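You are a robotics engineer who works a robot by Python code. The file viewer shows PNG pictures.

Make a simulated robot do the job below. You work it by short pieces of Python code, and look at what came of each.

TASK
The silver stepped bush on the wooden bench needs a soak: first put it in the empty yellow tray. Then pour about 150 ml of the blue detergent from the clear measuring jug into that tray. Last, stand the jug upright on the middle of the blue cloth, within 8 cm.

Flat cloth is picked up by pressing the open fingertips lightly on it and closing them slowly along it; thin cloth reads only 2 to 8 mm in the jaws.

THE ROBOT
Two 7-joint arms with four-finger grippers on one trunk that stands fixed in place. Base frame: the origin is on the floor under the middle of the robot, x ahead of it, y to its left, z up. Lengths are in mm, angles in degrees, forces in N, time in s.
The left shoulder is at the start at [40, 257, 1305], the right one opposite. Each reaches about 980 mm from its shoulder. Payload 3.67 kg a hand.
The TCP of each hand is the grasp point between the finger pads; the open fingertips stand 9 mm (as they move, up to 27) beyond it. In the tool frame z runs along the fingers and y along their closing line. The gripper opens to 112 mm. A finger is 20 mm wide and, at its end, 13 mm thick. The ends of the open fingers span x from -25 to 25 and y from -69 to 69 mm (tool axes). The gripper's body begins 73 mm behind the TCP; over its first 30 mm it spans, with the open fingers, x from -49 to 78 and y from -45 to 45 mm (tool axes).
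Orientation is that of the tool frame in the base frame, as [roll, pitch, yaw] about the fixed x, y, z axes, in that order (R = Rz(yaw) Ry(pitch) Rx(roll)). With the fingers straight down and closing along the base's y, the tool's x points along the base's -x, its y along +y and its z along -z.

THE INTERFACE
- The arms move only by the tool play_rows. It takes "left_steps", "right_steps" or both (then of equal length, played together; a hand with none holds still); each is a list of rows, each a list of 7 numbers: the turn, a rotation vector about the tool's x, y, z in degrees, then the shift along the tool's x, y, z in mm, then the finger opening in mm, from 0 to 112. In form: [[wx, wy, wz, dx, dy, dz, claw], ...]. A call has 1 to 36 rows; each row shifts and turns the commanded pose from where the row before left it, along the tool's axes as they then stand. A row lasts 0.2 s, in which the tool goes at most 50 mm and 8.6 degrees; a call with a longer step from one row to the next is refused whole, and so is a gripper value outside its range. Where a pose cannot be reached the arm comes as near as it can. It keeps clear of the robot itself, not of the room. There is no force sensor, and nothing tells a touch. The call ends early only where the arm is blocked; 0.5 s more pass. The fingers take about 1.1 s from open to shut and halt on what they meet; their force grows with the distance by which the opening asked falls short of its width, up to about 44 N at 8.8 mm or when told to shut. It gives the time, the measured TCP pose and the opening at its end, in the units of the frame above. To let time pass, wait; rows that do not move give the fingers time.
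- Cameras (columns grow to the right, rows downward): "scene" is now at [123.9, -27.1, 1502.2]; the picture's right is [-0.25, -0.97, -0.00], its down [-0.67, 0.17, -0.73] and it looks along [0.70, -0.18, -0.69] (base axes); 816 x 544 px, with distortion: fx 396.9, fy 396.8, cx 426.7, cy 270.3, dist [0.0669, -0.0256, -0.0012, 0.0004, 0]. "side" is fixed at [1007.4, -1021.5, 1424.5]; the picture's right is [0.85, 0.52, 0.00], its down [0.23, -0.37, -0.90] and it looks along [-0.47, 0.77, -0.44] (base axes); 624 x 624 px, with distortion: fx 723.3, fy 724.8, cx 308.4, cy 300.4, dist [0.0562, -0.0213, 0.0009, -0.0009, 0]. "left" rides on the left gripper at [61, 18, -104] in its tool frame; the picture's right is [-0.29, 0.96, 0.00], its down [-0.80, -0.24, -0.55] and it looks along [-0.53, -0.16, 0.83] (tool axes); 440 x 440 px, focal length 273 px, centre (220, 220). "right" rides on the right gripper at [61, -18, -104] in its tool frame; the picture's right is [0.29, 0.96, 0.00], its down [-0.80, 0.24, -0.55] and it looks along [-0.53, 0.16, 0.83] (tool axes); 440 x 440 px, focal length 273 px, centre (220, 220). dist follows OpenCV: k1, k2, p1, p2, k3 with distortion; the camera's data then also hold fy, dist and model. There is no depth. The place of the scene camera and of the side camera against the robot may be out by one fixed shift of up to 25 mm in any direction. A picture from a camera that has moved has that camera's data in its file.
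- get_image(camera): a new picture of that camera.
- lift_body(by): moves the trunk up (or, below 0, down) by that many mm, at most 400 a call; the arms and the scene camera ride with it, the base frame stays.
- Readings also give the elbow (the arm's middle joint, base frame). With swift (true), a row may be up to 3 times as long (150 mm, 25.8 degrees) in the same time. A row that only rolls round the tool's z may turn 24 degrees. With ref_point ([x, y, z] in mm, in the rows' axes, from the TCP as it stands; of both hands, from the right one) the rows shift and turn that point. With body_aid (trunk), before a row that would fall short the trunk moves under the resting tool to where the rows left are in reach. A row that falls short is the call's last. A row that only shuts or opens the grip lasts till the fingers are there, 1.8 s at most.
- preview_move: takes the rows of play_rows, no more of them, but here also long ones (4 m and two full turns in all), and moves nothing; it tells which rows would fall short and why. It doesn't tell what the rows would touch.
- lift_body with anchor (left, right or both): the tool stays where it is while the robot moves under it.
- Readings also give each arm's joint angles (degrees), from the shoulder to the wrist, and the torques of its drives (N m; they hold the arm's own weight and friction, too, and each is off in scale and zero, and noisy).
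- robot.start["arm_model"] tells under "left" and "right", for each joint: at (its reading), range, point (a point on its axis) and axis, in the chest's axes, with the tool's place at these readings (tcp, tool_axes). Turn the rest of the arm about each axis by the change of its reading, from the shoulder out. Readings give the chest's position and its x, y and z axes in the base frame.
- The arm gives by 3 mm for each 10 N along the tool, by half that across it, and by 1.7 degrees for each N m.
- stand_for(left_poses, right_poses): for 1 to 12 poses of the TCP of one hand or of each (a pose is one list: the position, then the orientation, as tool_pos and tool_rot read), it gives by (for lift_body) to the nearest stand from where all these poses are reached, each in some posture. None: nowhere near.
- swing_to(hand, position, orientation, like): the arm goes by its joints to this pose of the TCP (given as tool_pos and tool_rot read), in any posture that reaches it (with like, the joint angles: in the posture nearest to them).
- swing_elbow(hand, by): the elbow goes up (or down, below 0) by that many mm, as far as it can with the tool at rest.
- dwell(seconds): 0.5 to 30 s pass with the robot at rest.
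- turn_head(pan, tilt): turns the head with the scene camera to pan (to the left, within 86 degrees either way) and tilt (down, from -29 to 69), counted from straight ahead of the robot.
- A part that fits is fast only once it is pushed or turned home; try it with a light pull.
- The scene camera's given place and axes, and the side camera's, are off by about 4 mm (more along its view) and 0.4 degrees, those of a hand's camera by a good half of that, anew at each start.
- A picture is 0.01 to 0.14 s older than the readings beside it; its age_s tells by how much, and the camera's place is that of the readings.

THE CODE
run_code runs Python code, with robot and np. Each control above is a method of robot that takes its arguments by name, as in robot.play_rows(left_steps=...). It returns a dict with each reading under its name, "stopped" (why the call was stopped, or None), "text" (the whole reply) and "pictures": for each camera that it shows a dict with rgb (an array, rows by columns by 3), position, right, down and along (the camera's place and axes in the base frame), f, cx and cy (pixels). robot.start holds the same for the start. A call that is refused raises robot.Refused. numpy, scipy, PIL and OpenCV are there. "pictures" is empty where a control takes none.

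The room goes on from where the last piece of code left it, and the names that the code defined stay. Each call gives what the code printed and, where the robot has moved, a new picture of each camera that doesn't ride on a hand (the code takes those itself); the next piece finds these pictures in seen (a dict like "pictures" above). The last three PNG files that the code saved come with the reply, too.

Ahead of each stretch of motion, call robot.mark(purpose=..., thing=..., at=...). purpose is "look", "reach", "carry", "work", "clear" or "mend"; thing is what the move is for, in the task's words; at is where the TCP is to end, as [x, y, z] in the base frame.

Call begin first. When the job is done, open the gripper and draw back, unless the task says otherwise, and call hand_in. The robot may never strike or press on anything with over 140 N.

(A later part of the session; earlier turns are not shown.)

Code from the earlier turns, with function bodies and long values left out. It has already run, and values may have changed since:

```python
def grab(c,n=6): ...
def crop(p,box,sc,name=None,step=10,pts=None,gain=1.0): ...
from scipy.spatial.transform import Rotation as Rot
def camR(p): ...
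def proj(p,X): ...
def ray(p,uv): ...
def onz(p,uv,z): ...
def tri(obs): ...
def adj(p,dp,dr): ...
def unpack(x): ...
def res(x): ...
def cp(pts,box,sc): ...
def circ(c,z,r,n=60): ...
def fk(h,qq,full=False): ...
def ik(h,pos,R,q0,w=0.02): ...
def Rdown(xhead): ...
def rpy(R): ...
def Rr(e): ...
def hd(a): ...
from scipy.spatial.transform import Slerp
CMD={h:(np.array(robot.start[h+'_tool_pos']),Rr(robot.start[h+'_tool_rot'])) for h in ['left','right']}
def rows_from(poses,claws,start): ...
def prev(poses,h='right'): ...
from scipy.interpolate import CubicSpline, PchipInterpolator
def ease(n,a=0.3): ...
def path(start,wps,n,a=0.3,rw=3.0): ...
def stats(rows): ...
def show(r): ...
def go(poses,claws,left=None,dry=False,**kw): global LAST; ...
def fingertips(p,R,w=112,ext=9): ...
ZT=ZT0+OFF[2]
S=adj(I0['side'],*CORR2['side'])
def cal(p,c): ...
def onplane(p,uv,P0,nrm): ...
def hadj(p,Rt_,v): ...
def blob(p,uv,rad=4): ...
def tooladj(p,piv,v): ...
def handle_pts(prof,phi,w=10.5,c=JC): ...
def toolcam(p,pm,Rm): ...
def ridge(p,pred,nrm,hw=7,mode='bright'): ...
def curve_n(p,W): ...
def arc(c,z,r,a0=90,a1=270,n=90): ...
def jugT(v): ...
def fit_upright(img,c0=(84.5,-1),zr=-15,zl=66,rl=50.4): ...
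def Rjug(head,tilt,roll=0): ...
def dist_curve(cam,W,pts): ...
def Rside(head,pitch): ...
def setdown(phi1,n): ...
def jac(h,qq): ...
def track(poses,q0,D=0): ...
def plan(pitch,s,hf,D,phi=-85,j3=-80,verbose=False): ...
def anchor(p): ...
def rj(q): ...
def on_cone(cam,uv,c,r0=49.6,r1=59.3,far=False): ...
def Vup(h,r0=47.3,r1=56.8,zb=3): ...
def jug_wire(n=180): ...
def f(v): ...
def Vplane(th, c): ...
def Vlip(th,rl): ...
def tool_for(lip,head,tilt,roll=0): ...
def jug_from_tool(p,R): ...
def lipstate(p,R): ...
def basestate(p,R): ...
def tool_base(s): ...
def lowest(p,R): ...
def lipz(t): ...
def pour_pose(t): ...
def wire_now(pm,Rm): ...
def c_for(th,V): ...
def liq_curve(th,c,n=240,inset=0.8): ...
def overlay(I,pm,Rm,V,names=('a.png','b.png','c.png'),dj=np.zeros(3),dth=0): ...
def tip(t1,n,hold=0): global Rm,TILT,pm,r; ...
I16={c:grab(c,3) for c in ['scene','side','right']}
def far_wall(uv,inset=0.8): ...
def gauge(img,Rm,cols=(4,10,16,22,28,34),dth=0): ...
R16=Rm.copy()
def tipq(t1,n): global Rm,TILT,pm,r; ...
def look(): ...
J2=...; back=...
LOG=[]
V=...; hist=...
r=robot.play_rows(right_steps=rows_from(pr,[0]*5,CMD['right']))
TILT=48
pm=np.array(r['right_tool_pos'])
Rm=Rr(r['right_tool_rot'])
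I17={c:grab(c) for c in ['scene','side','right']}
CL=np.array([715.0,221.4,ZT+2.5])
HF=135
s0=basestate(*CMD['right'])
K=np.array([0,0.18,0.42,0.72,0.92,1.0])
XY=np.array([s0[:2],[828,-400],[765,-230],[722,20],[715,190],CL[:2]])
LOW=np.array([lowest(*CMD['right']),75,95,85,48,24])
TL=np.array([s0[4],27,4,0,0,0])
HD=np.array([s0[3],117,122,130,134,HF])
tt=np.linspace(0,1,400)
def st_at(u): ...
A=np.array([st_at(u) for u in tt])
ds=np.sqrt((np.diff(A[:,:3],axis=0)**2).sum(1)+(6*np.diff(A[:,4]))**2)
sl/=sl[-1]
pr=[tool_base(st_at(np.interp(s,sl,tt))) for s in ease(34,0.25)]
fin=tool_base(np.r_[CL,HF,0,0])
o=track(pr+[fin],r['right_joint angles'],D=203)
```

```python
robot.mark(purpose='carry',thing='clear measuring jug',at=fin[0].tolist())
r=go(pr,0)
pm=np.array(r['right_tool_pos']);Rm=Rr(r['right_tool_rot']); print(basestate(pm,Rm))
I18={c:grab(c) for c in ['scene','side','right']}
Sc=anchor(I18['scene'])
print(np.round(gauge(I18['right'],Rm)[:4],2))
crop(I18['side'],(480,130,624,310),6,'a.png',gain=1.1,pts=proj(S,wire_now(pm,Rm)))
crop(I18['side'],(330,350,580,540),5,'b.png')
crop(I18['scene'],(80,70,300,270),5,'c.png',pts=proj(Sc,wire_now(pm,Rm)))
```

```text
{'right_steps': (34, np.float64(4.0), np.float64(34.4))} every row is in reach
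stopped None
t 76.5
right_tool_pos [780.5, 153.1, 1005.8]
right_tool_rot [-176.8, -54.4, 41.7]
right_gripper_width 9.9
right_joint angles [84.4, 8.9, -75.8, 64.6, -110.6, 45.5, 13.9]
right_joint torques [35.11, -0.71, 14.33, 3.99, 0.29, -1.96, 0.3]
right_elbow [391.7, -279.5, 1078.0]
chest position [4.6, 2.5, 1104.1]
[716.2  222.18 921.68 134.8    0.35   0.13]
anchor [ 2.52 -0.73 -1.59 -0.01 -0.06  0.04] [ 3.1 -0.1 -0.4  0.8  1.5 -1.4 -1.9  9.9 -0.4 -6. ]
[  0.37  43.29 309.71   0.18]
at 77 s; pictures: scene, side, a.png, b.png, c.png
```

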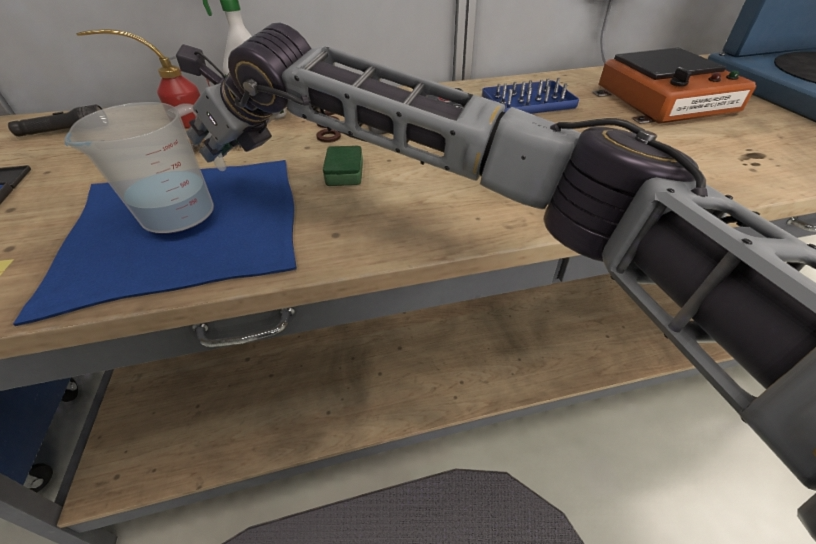

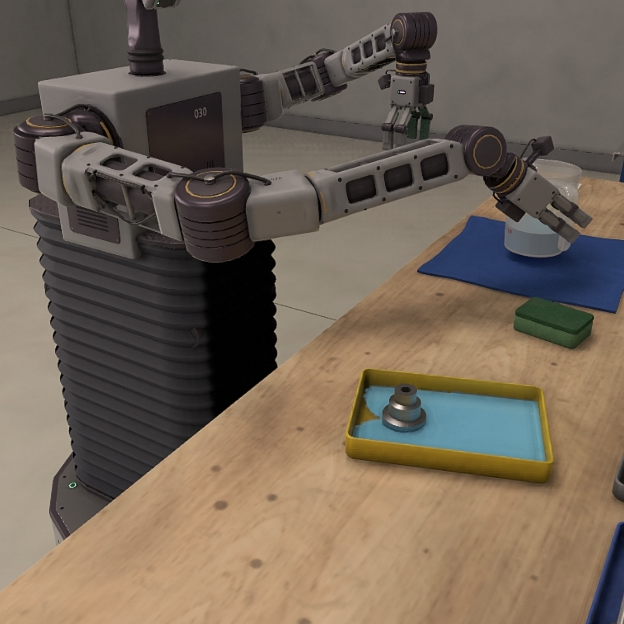

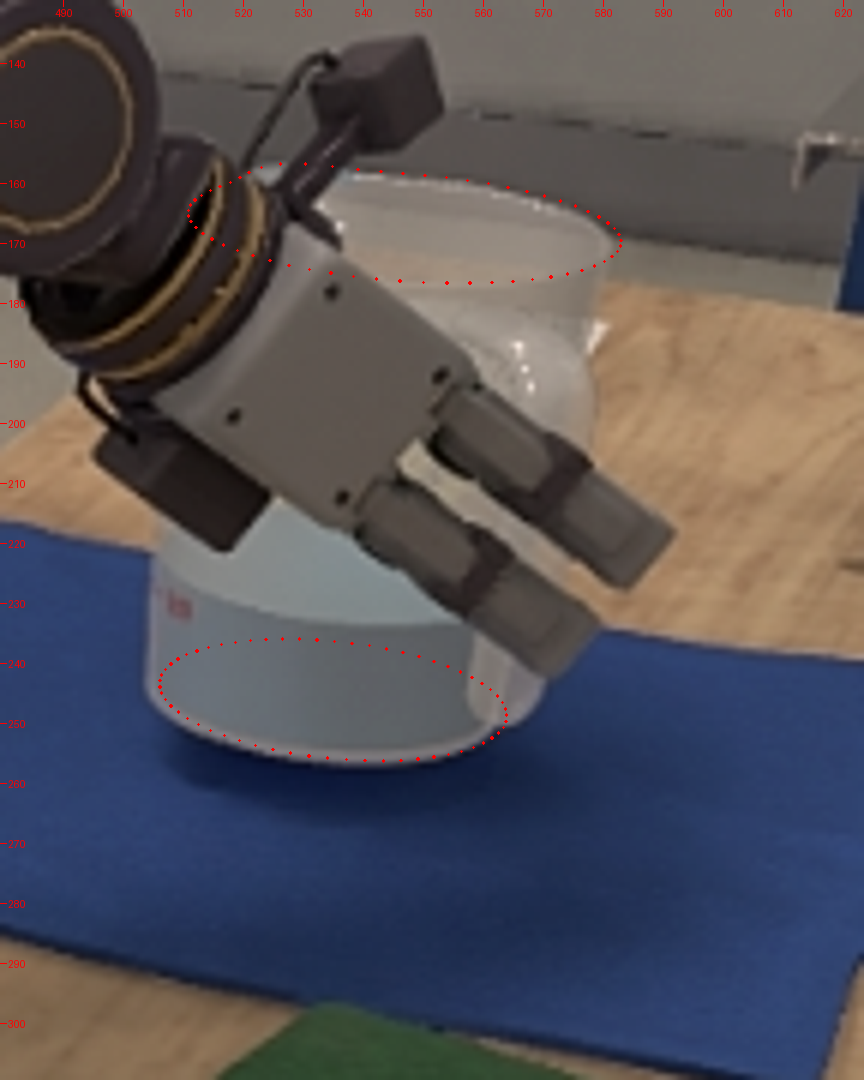

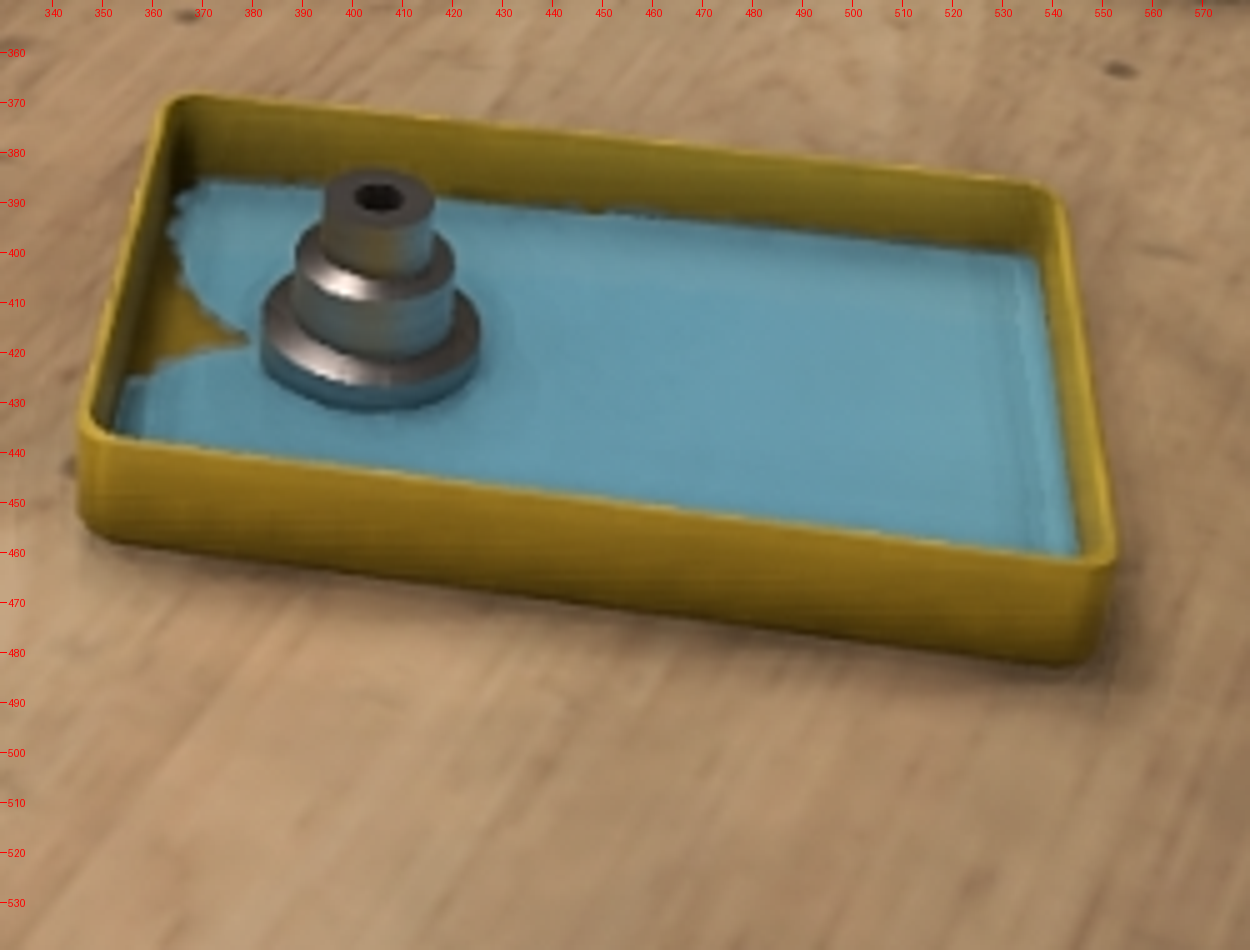

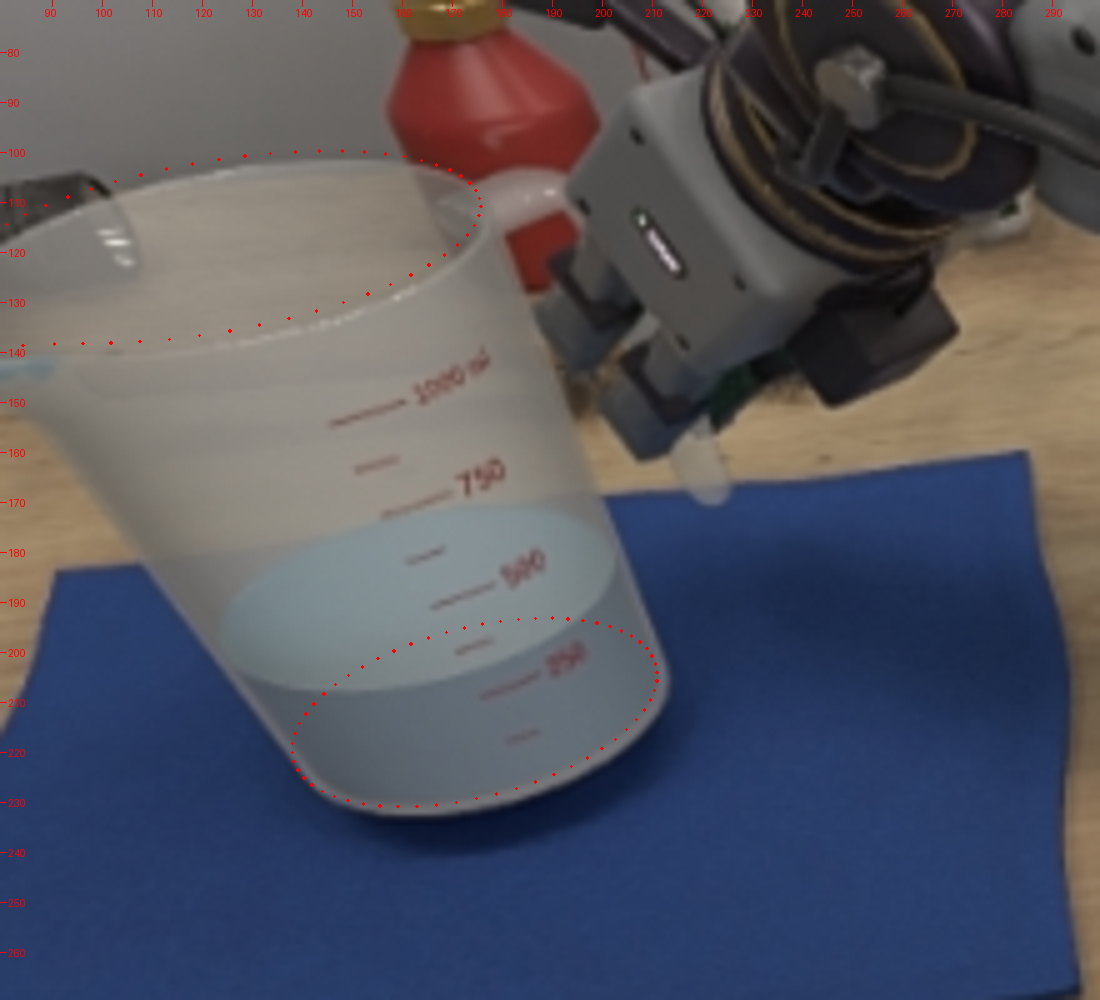

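```python
p0,R0=CMD['right']; tp=p0+np.array([0,0,-19.5])
robot.mark(purpose='carry',thing='clear measuring jug',at=tp.tolist())
r=go(path(CMD['right'],[(tp,R0)],6,a=0.45),0)
pm=np.array(r['right_tool_pos']);Rm=Rr(r['right_tool_rot']); print(basestate(pm,Rm))
I19={c:grab(c) for c in ['scene','side','right']}
crop(I19['side'],(480,130,624,310),6,'a.png',gain=1.3)
crop(I19['right'],(0,0,440,440),2,'b.png',step=20)
crop(I19['scene'],(60,70,300,280),5,'c.png',gain=1.2)
```

```text
{'right_steps': (6, np.float64(0.0), np.float64(5.4))} every row is in reach
stopped None
t 78.5
right_tool_pos [780.2, 152.8, 987.9]
right_tool_rot [-176.6, -54.5, 41.4]
right_gripper_width 9.9
right_joint angles [83.0, 9.1, -76.3, 64.7, -111.4, 44.1, 14.1]
right_joint torques [33.82, -0.44, 13.32, 4.43, 0.18, -1.75, 0.25]
right_elbow [389.6, -279.7, 1070.1]
chest position [4.5, 2.5, 1104.1]
[716.06 222.26 903.97 134.66   0.24   0.02]
at 79 s; pictures: scene, side, a.png, b.png, c.png
```

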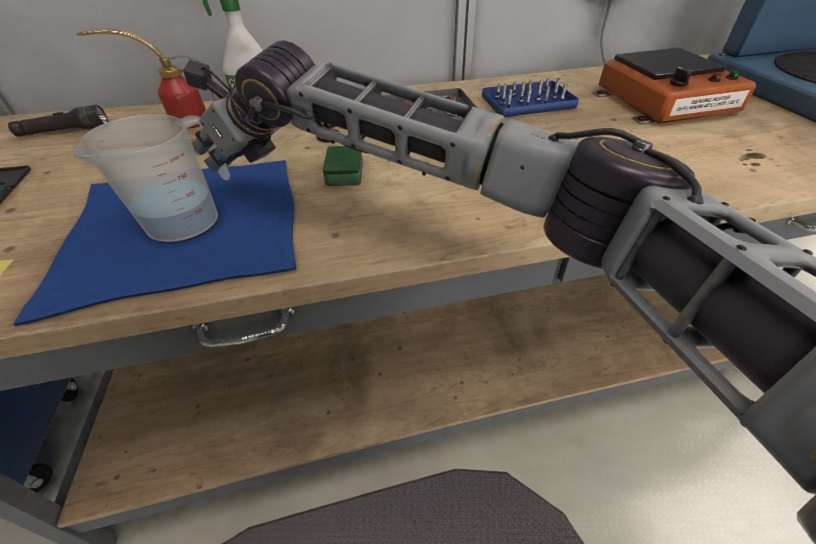

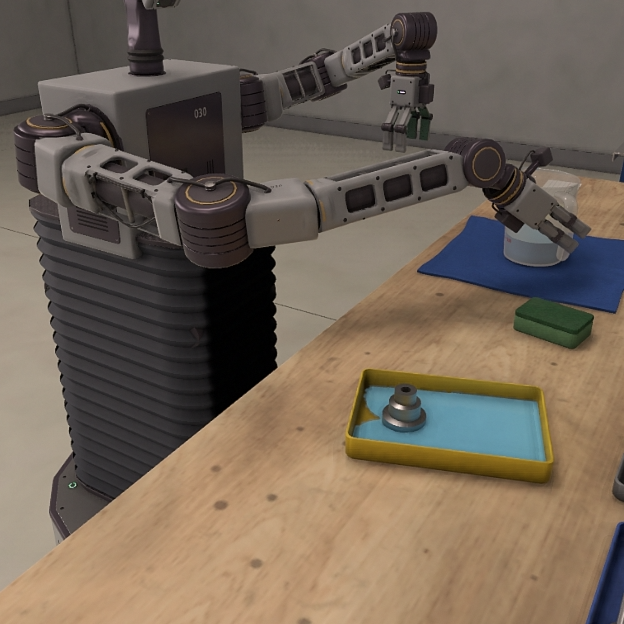

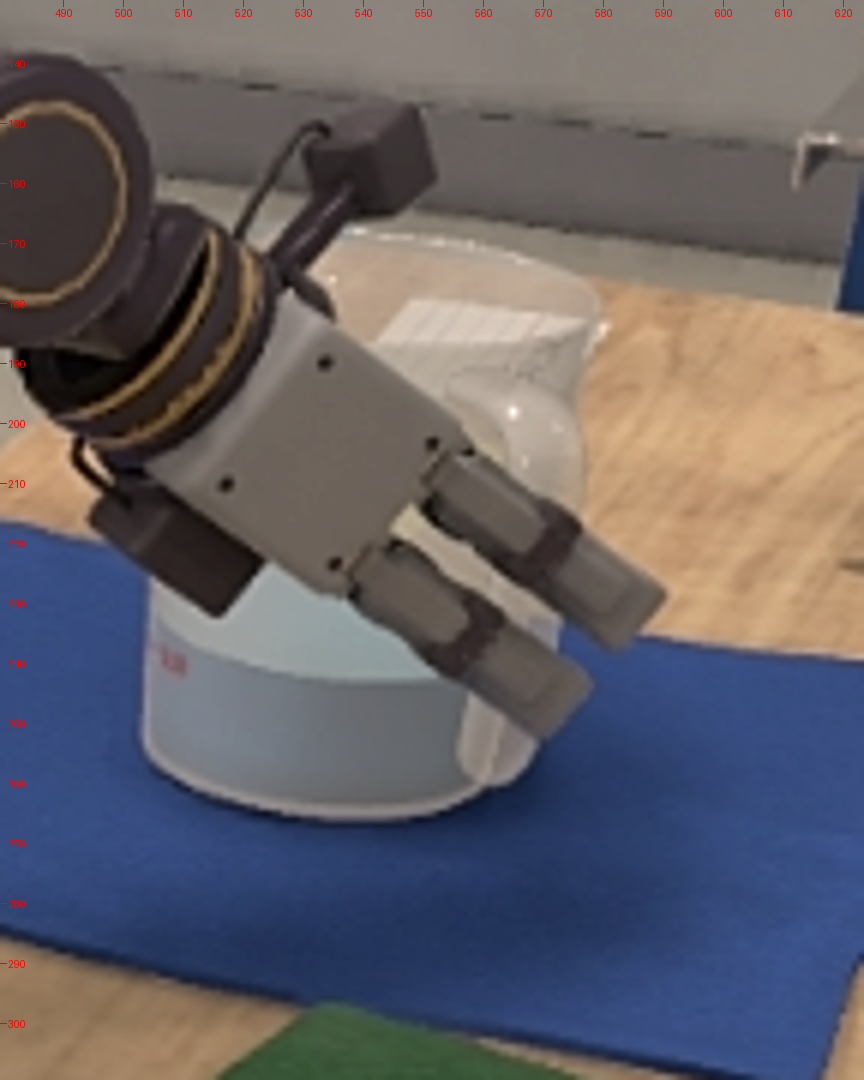

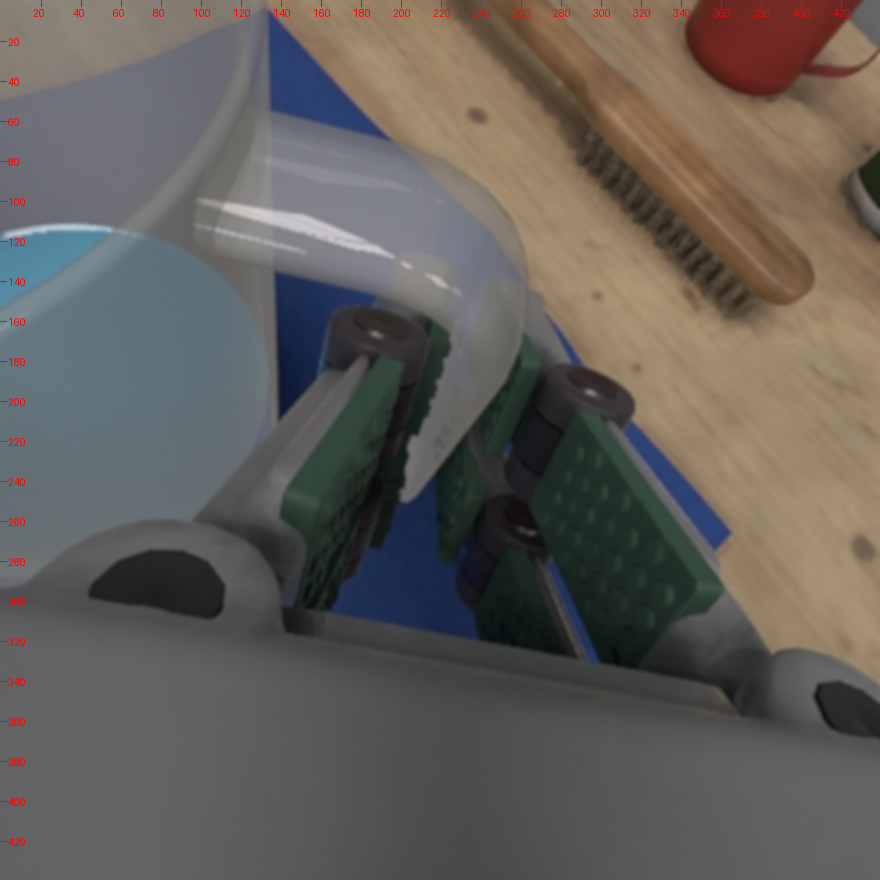

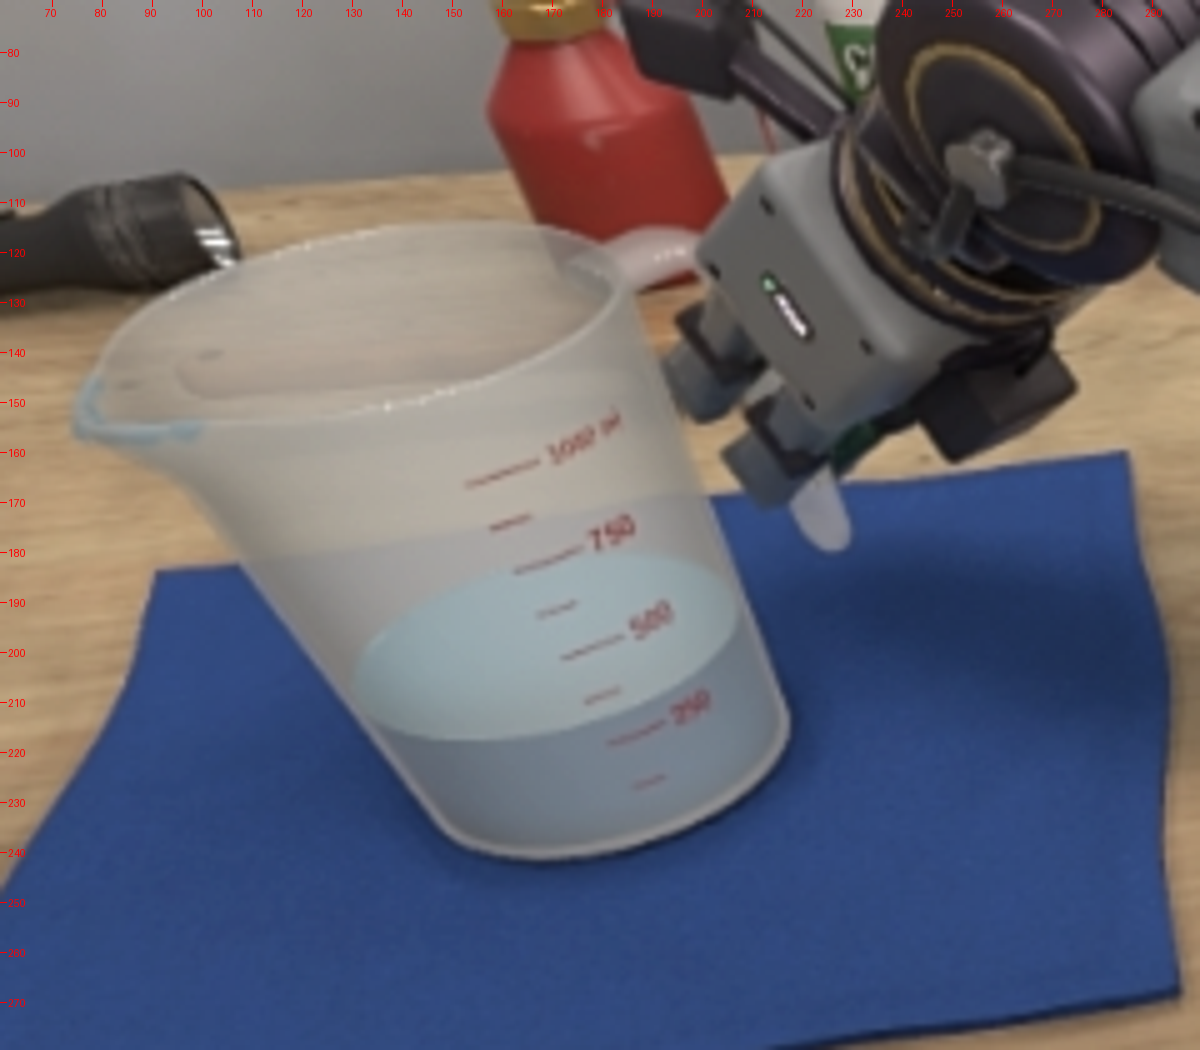

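```python
p0,R0=CMD['right']; tp=p0+np.array([0,0,-2.0])
robot.mark(purpose='clear',thing='clear measuring jug',at=tp.tolist())
r=go([(p0+[0,0,-1.3],R0),(tp,R0),(tp,R0),(tp,R0),(tp,R0)],[0,0,7,14,28])
I20={c:grab(c,3) for c in ['scene','side','right']}
crop(I20['right'],(0,0,440,440),2,'b.png',step=20)
crop(I20['scene'],(60,70,300,280),4,'c.png',gain=1.2)
```

```text
{'right_steps': (5, np.float64(0.0), np.float64(1.3))} every row is in reach
stopped None
t 80.2
right_tool_pos [780.6, 152.7, 987.3]
right_tool_rot [-176.1, -54.3, 41.4]
right_gripper_width 28.3
right_joint angles [82.9, 8.9, -76.2, 64.3, -110.7, 44.2, 13.3]
right_joint torques [31.61, -0.21, 11.6, 3.5, -0.03, -1.18, -0.07]
right_elbow [387.2, -280.0, 1071.5]
chest position [4.1, 2.4, 1104.1]
at 80 s; pictures: scene, side, b.png, c.png
```

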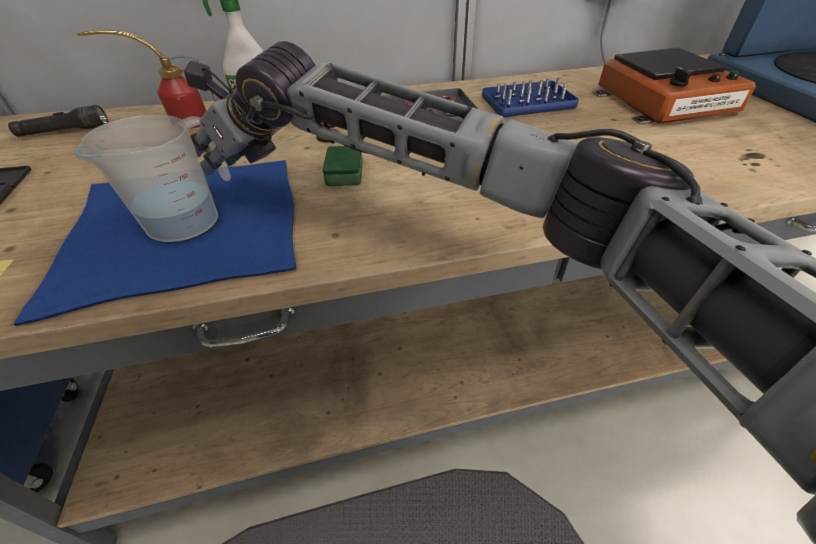

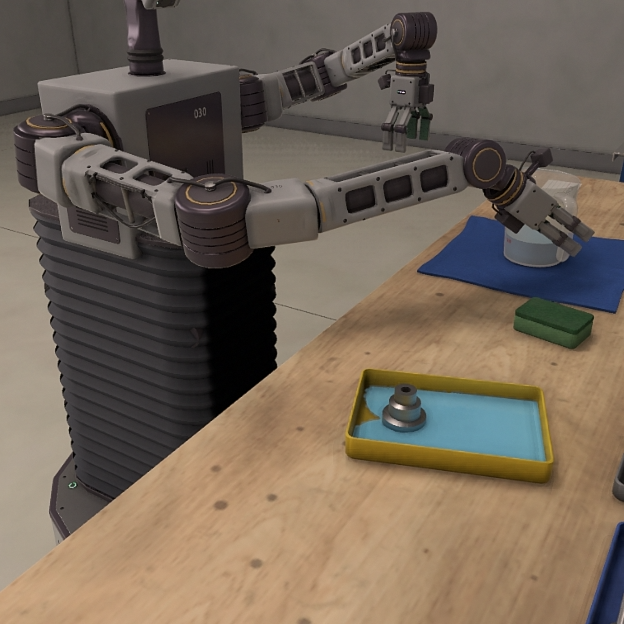

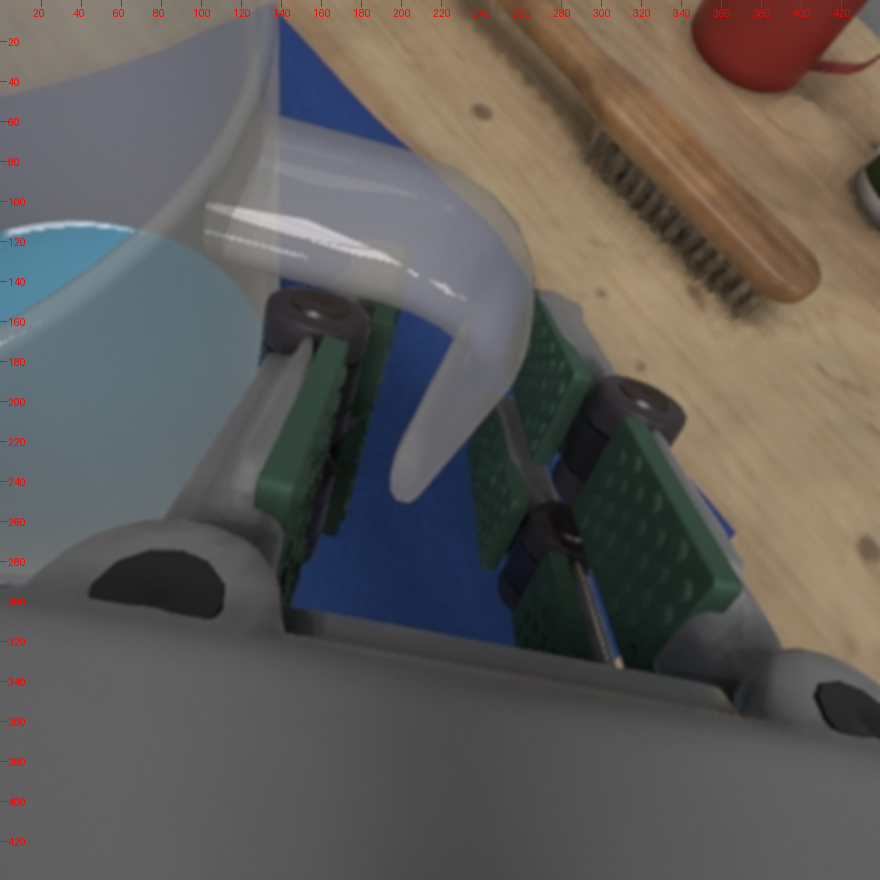

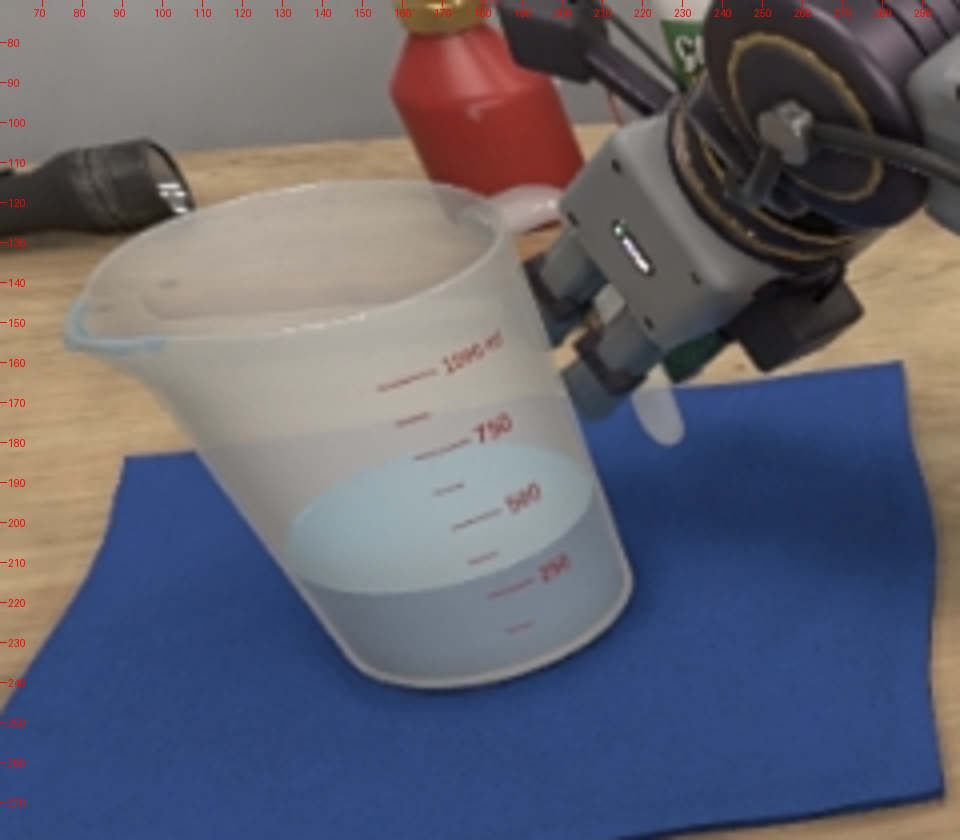

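```python
p0,R0=CMD['right']; zt=R0[:,2]; yt=R0[:,1]; xt=R0[:,0]
end=np.array([625,-70,1100.]); Re=Rot.from_euler('z',-18,degrees=True).as_matrix()@R0
def curve(s): # straight out along the fingers, then away
    pts=np.array([p0,p0-45*zt+1*yt-2*xt,p0-90*zt+4*yt-4*xt,end]); L=np.r_[0,np.cumsum(np.linalg.norm(np.diff(pts,axis=0),axis=1))]
    d=s*L[-1]; u=np.clip((d-90)/(L[-1]-90),0,1); u=u*u*(3-2*u)
    return PchipInterpolator(L,pts)(d),Slerp([0,1],Rot.from_matrix([R0,Re]))(u).as_matrix()
pr=[curve(min(s,1)) for s in ease(15,0.4)]
rel=np.array([R0.T@(p-p0) for p,_ in pr]); print(rel.round(1))
cl=[28 if d>-135 else None for d in rel[:,2]]; k=cl.index(None); cl[k:]=list(np.minimum(112,28+21*np.arange(1,len(cl)-k+1))); print(cl)
robot.mark(purpose='clear',thing='clear measuring jug',at=end.tolist())
r=go(pr,cl)
I21={c:grab(c) for c in ['scene','side','right']}
Sc=cal(I21['scene'],'scene')
cor=[(296.5,269),(286,160.5),(90.5,183.5),(15,323)]
crop(I21['scene'],(0,70,320,340),4,'c.png',gain=1.2,pts=proj(Sc,np.vstack([circ(CL,CL[2],49.4),circ(CL,CL[2],80)])))
crop(I21['side'],(330,130,624,500),4,'a.png',gain=1.1,pts=proj(S,circ(CL,CL[2],49.4)))
```

```text
[[  -0.1    0.    -2. ]
 [  -0.4    0.    -8.7]
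 [  -1.     0.2  -22. ]
 [  -1.9    0.9  -42.5]
 [  -2.4    2.2  -69.6]
 [  -5.6    5.2  -99.7]
 [ -11.1    9.4 -130.2]
 [ -17.4   14.4 -160.7]
 [ -24.9   20.2 -191. ]
 [ -33.7   26.8 -220.2]
 [ -42.8   33.4 -245.2]
 [ -50.7   38.9 -263.9]
 [ -56.3   42.8 -276. ]
 [ -59.2   44.8 -282. ]
 [ -60.1   45.4 -283.7]]
[28, 28, 28, 28, 28, 28, 28, np.int64(49), np.int64(70), np.int64(91), np.int64(112), np.int64(112), np.int64(112), np.int64(112), np.int64(112)]
{'right_steps': (15, np.float64(4.1), np.float64(31.8))} every row is in reach
stopped None
t 84.1
right_tool_pos [625.0, -68.0, 1098.9]
right_tool_rot [-176.9, -54.5, 24.0]
right_gripper_width 111.5
right_joint angles [87.0, 48.1, -69.1, 116.7, -119.4, 65.7, 45.8]
right_joint torques [23.04, 0.29, 12.34, -0.37, -0.87, -0.88, -0.05]
right_elbow [296.2, -497.6, 1106.0]
chest position [3.6, 1.4, 1105.6]
at 84 s; pictures: scene, side, c.png, a.png
```

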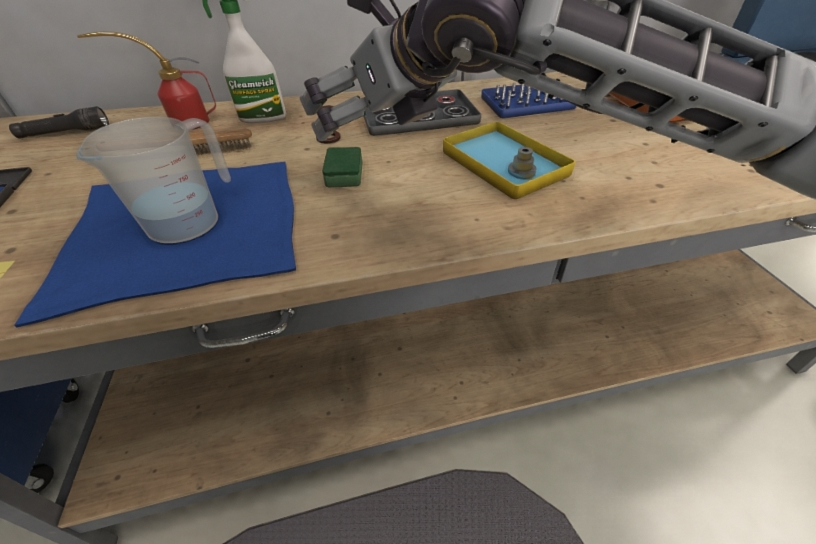

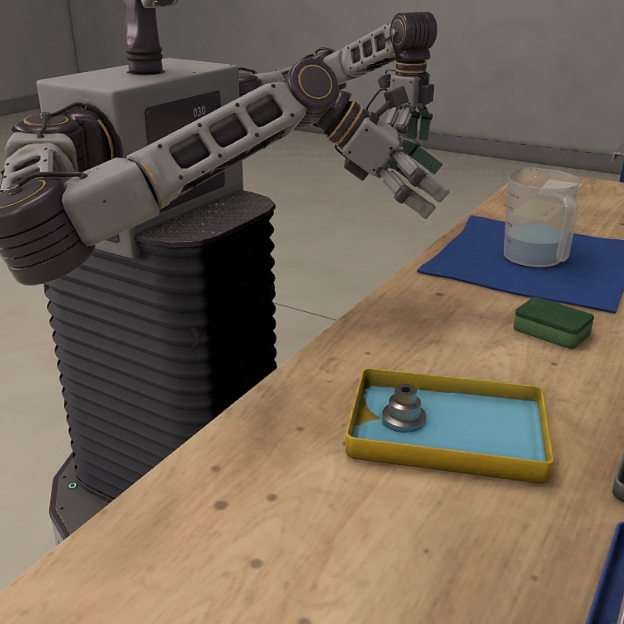

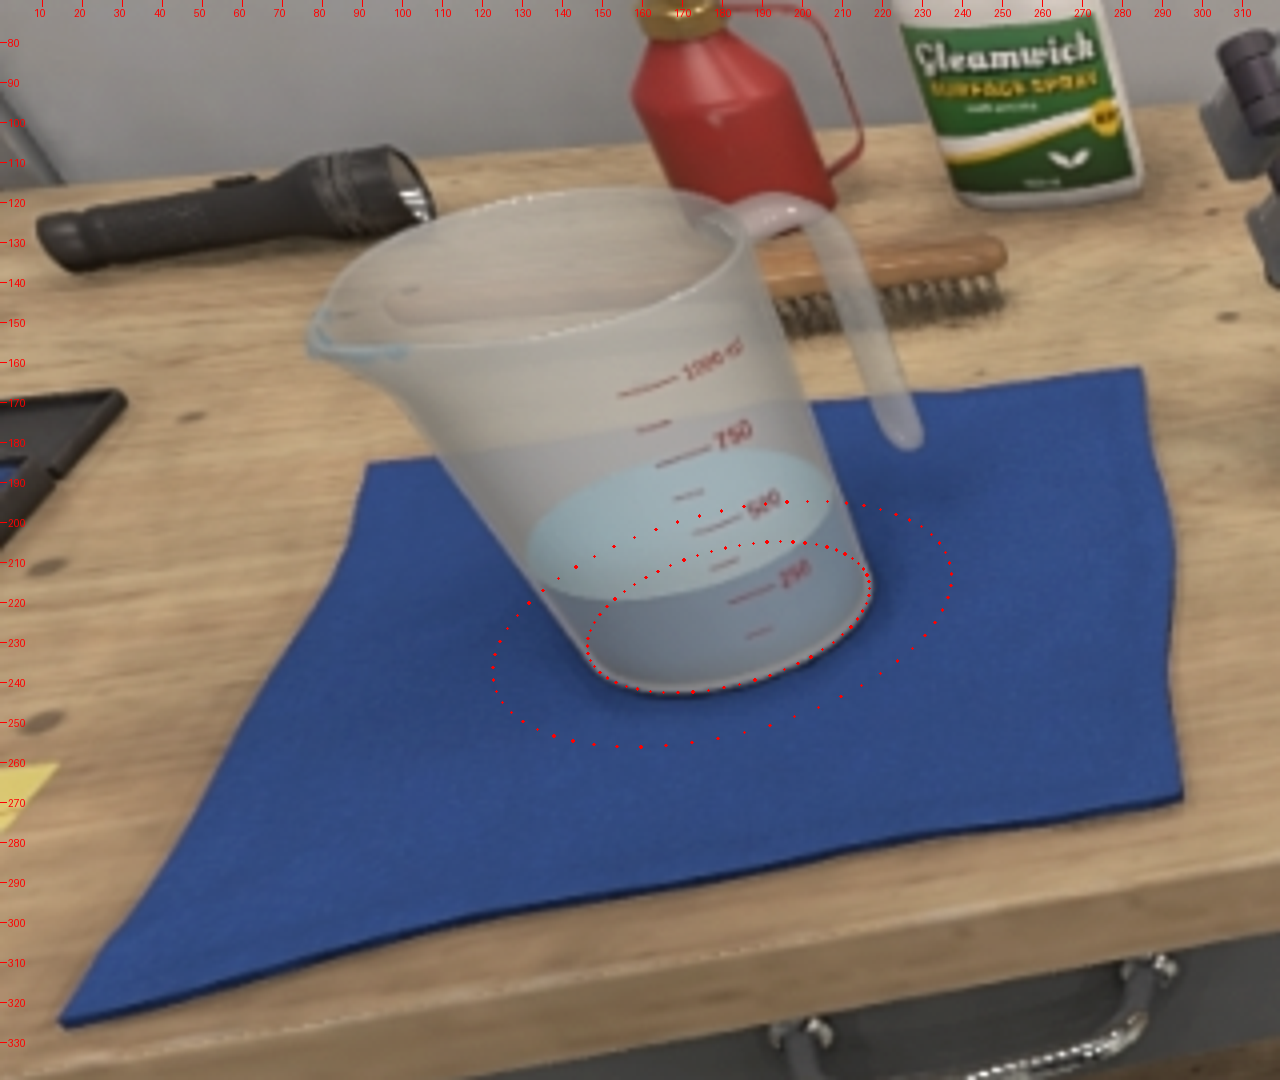

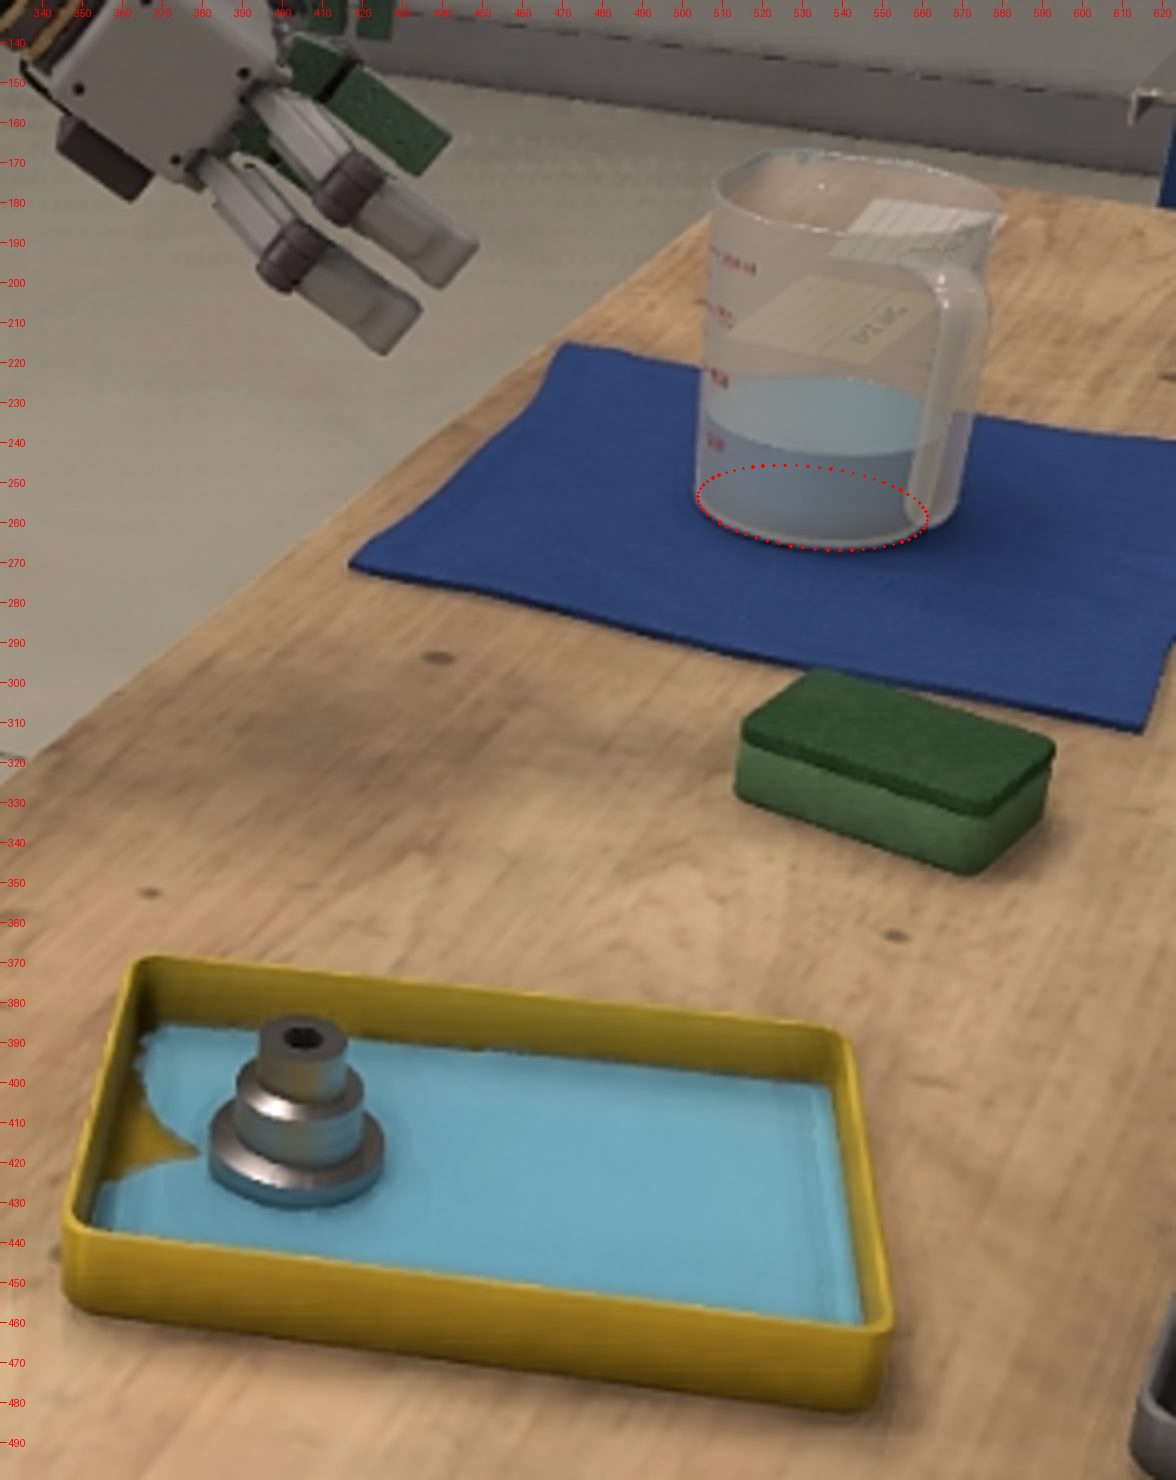

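Request:
hand_in()

```text
Handed in.
```

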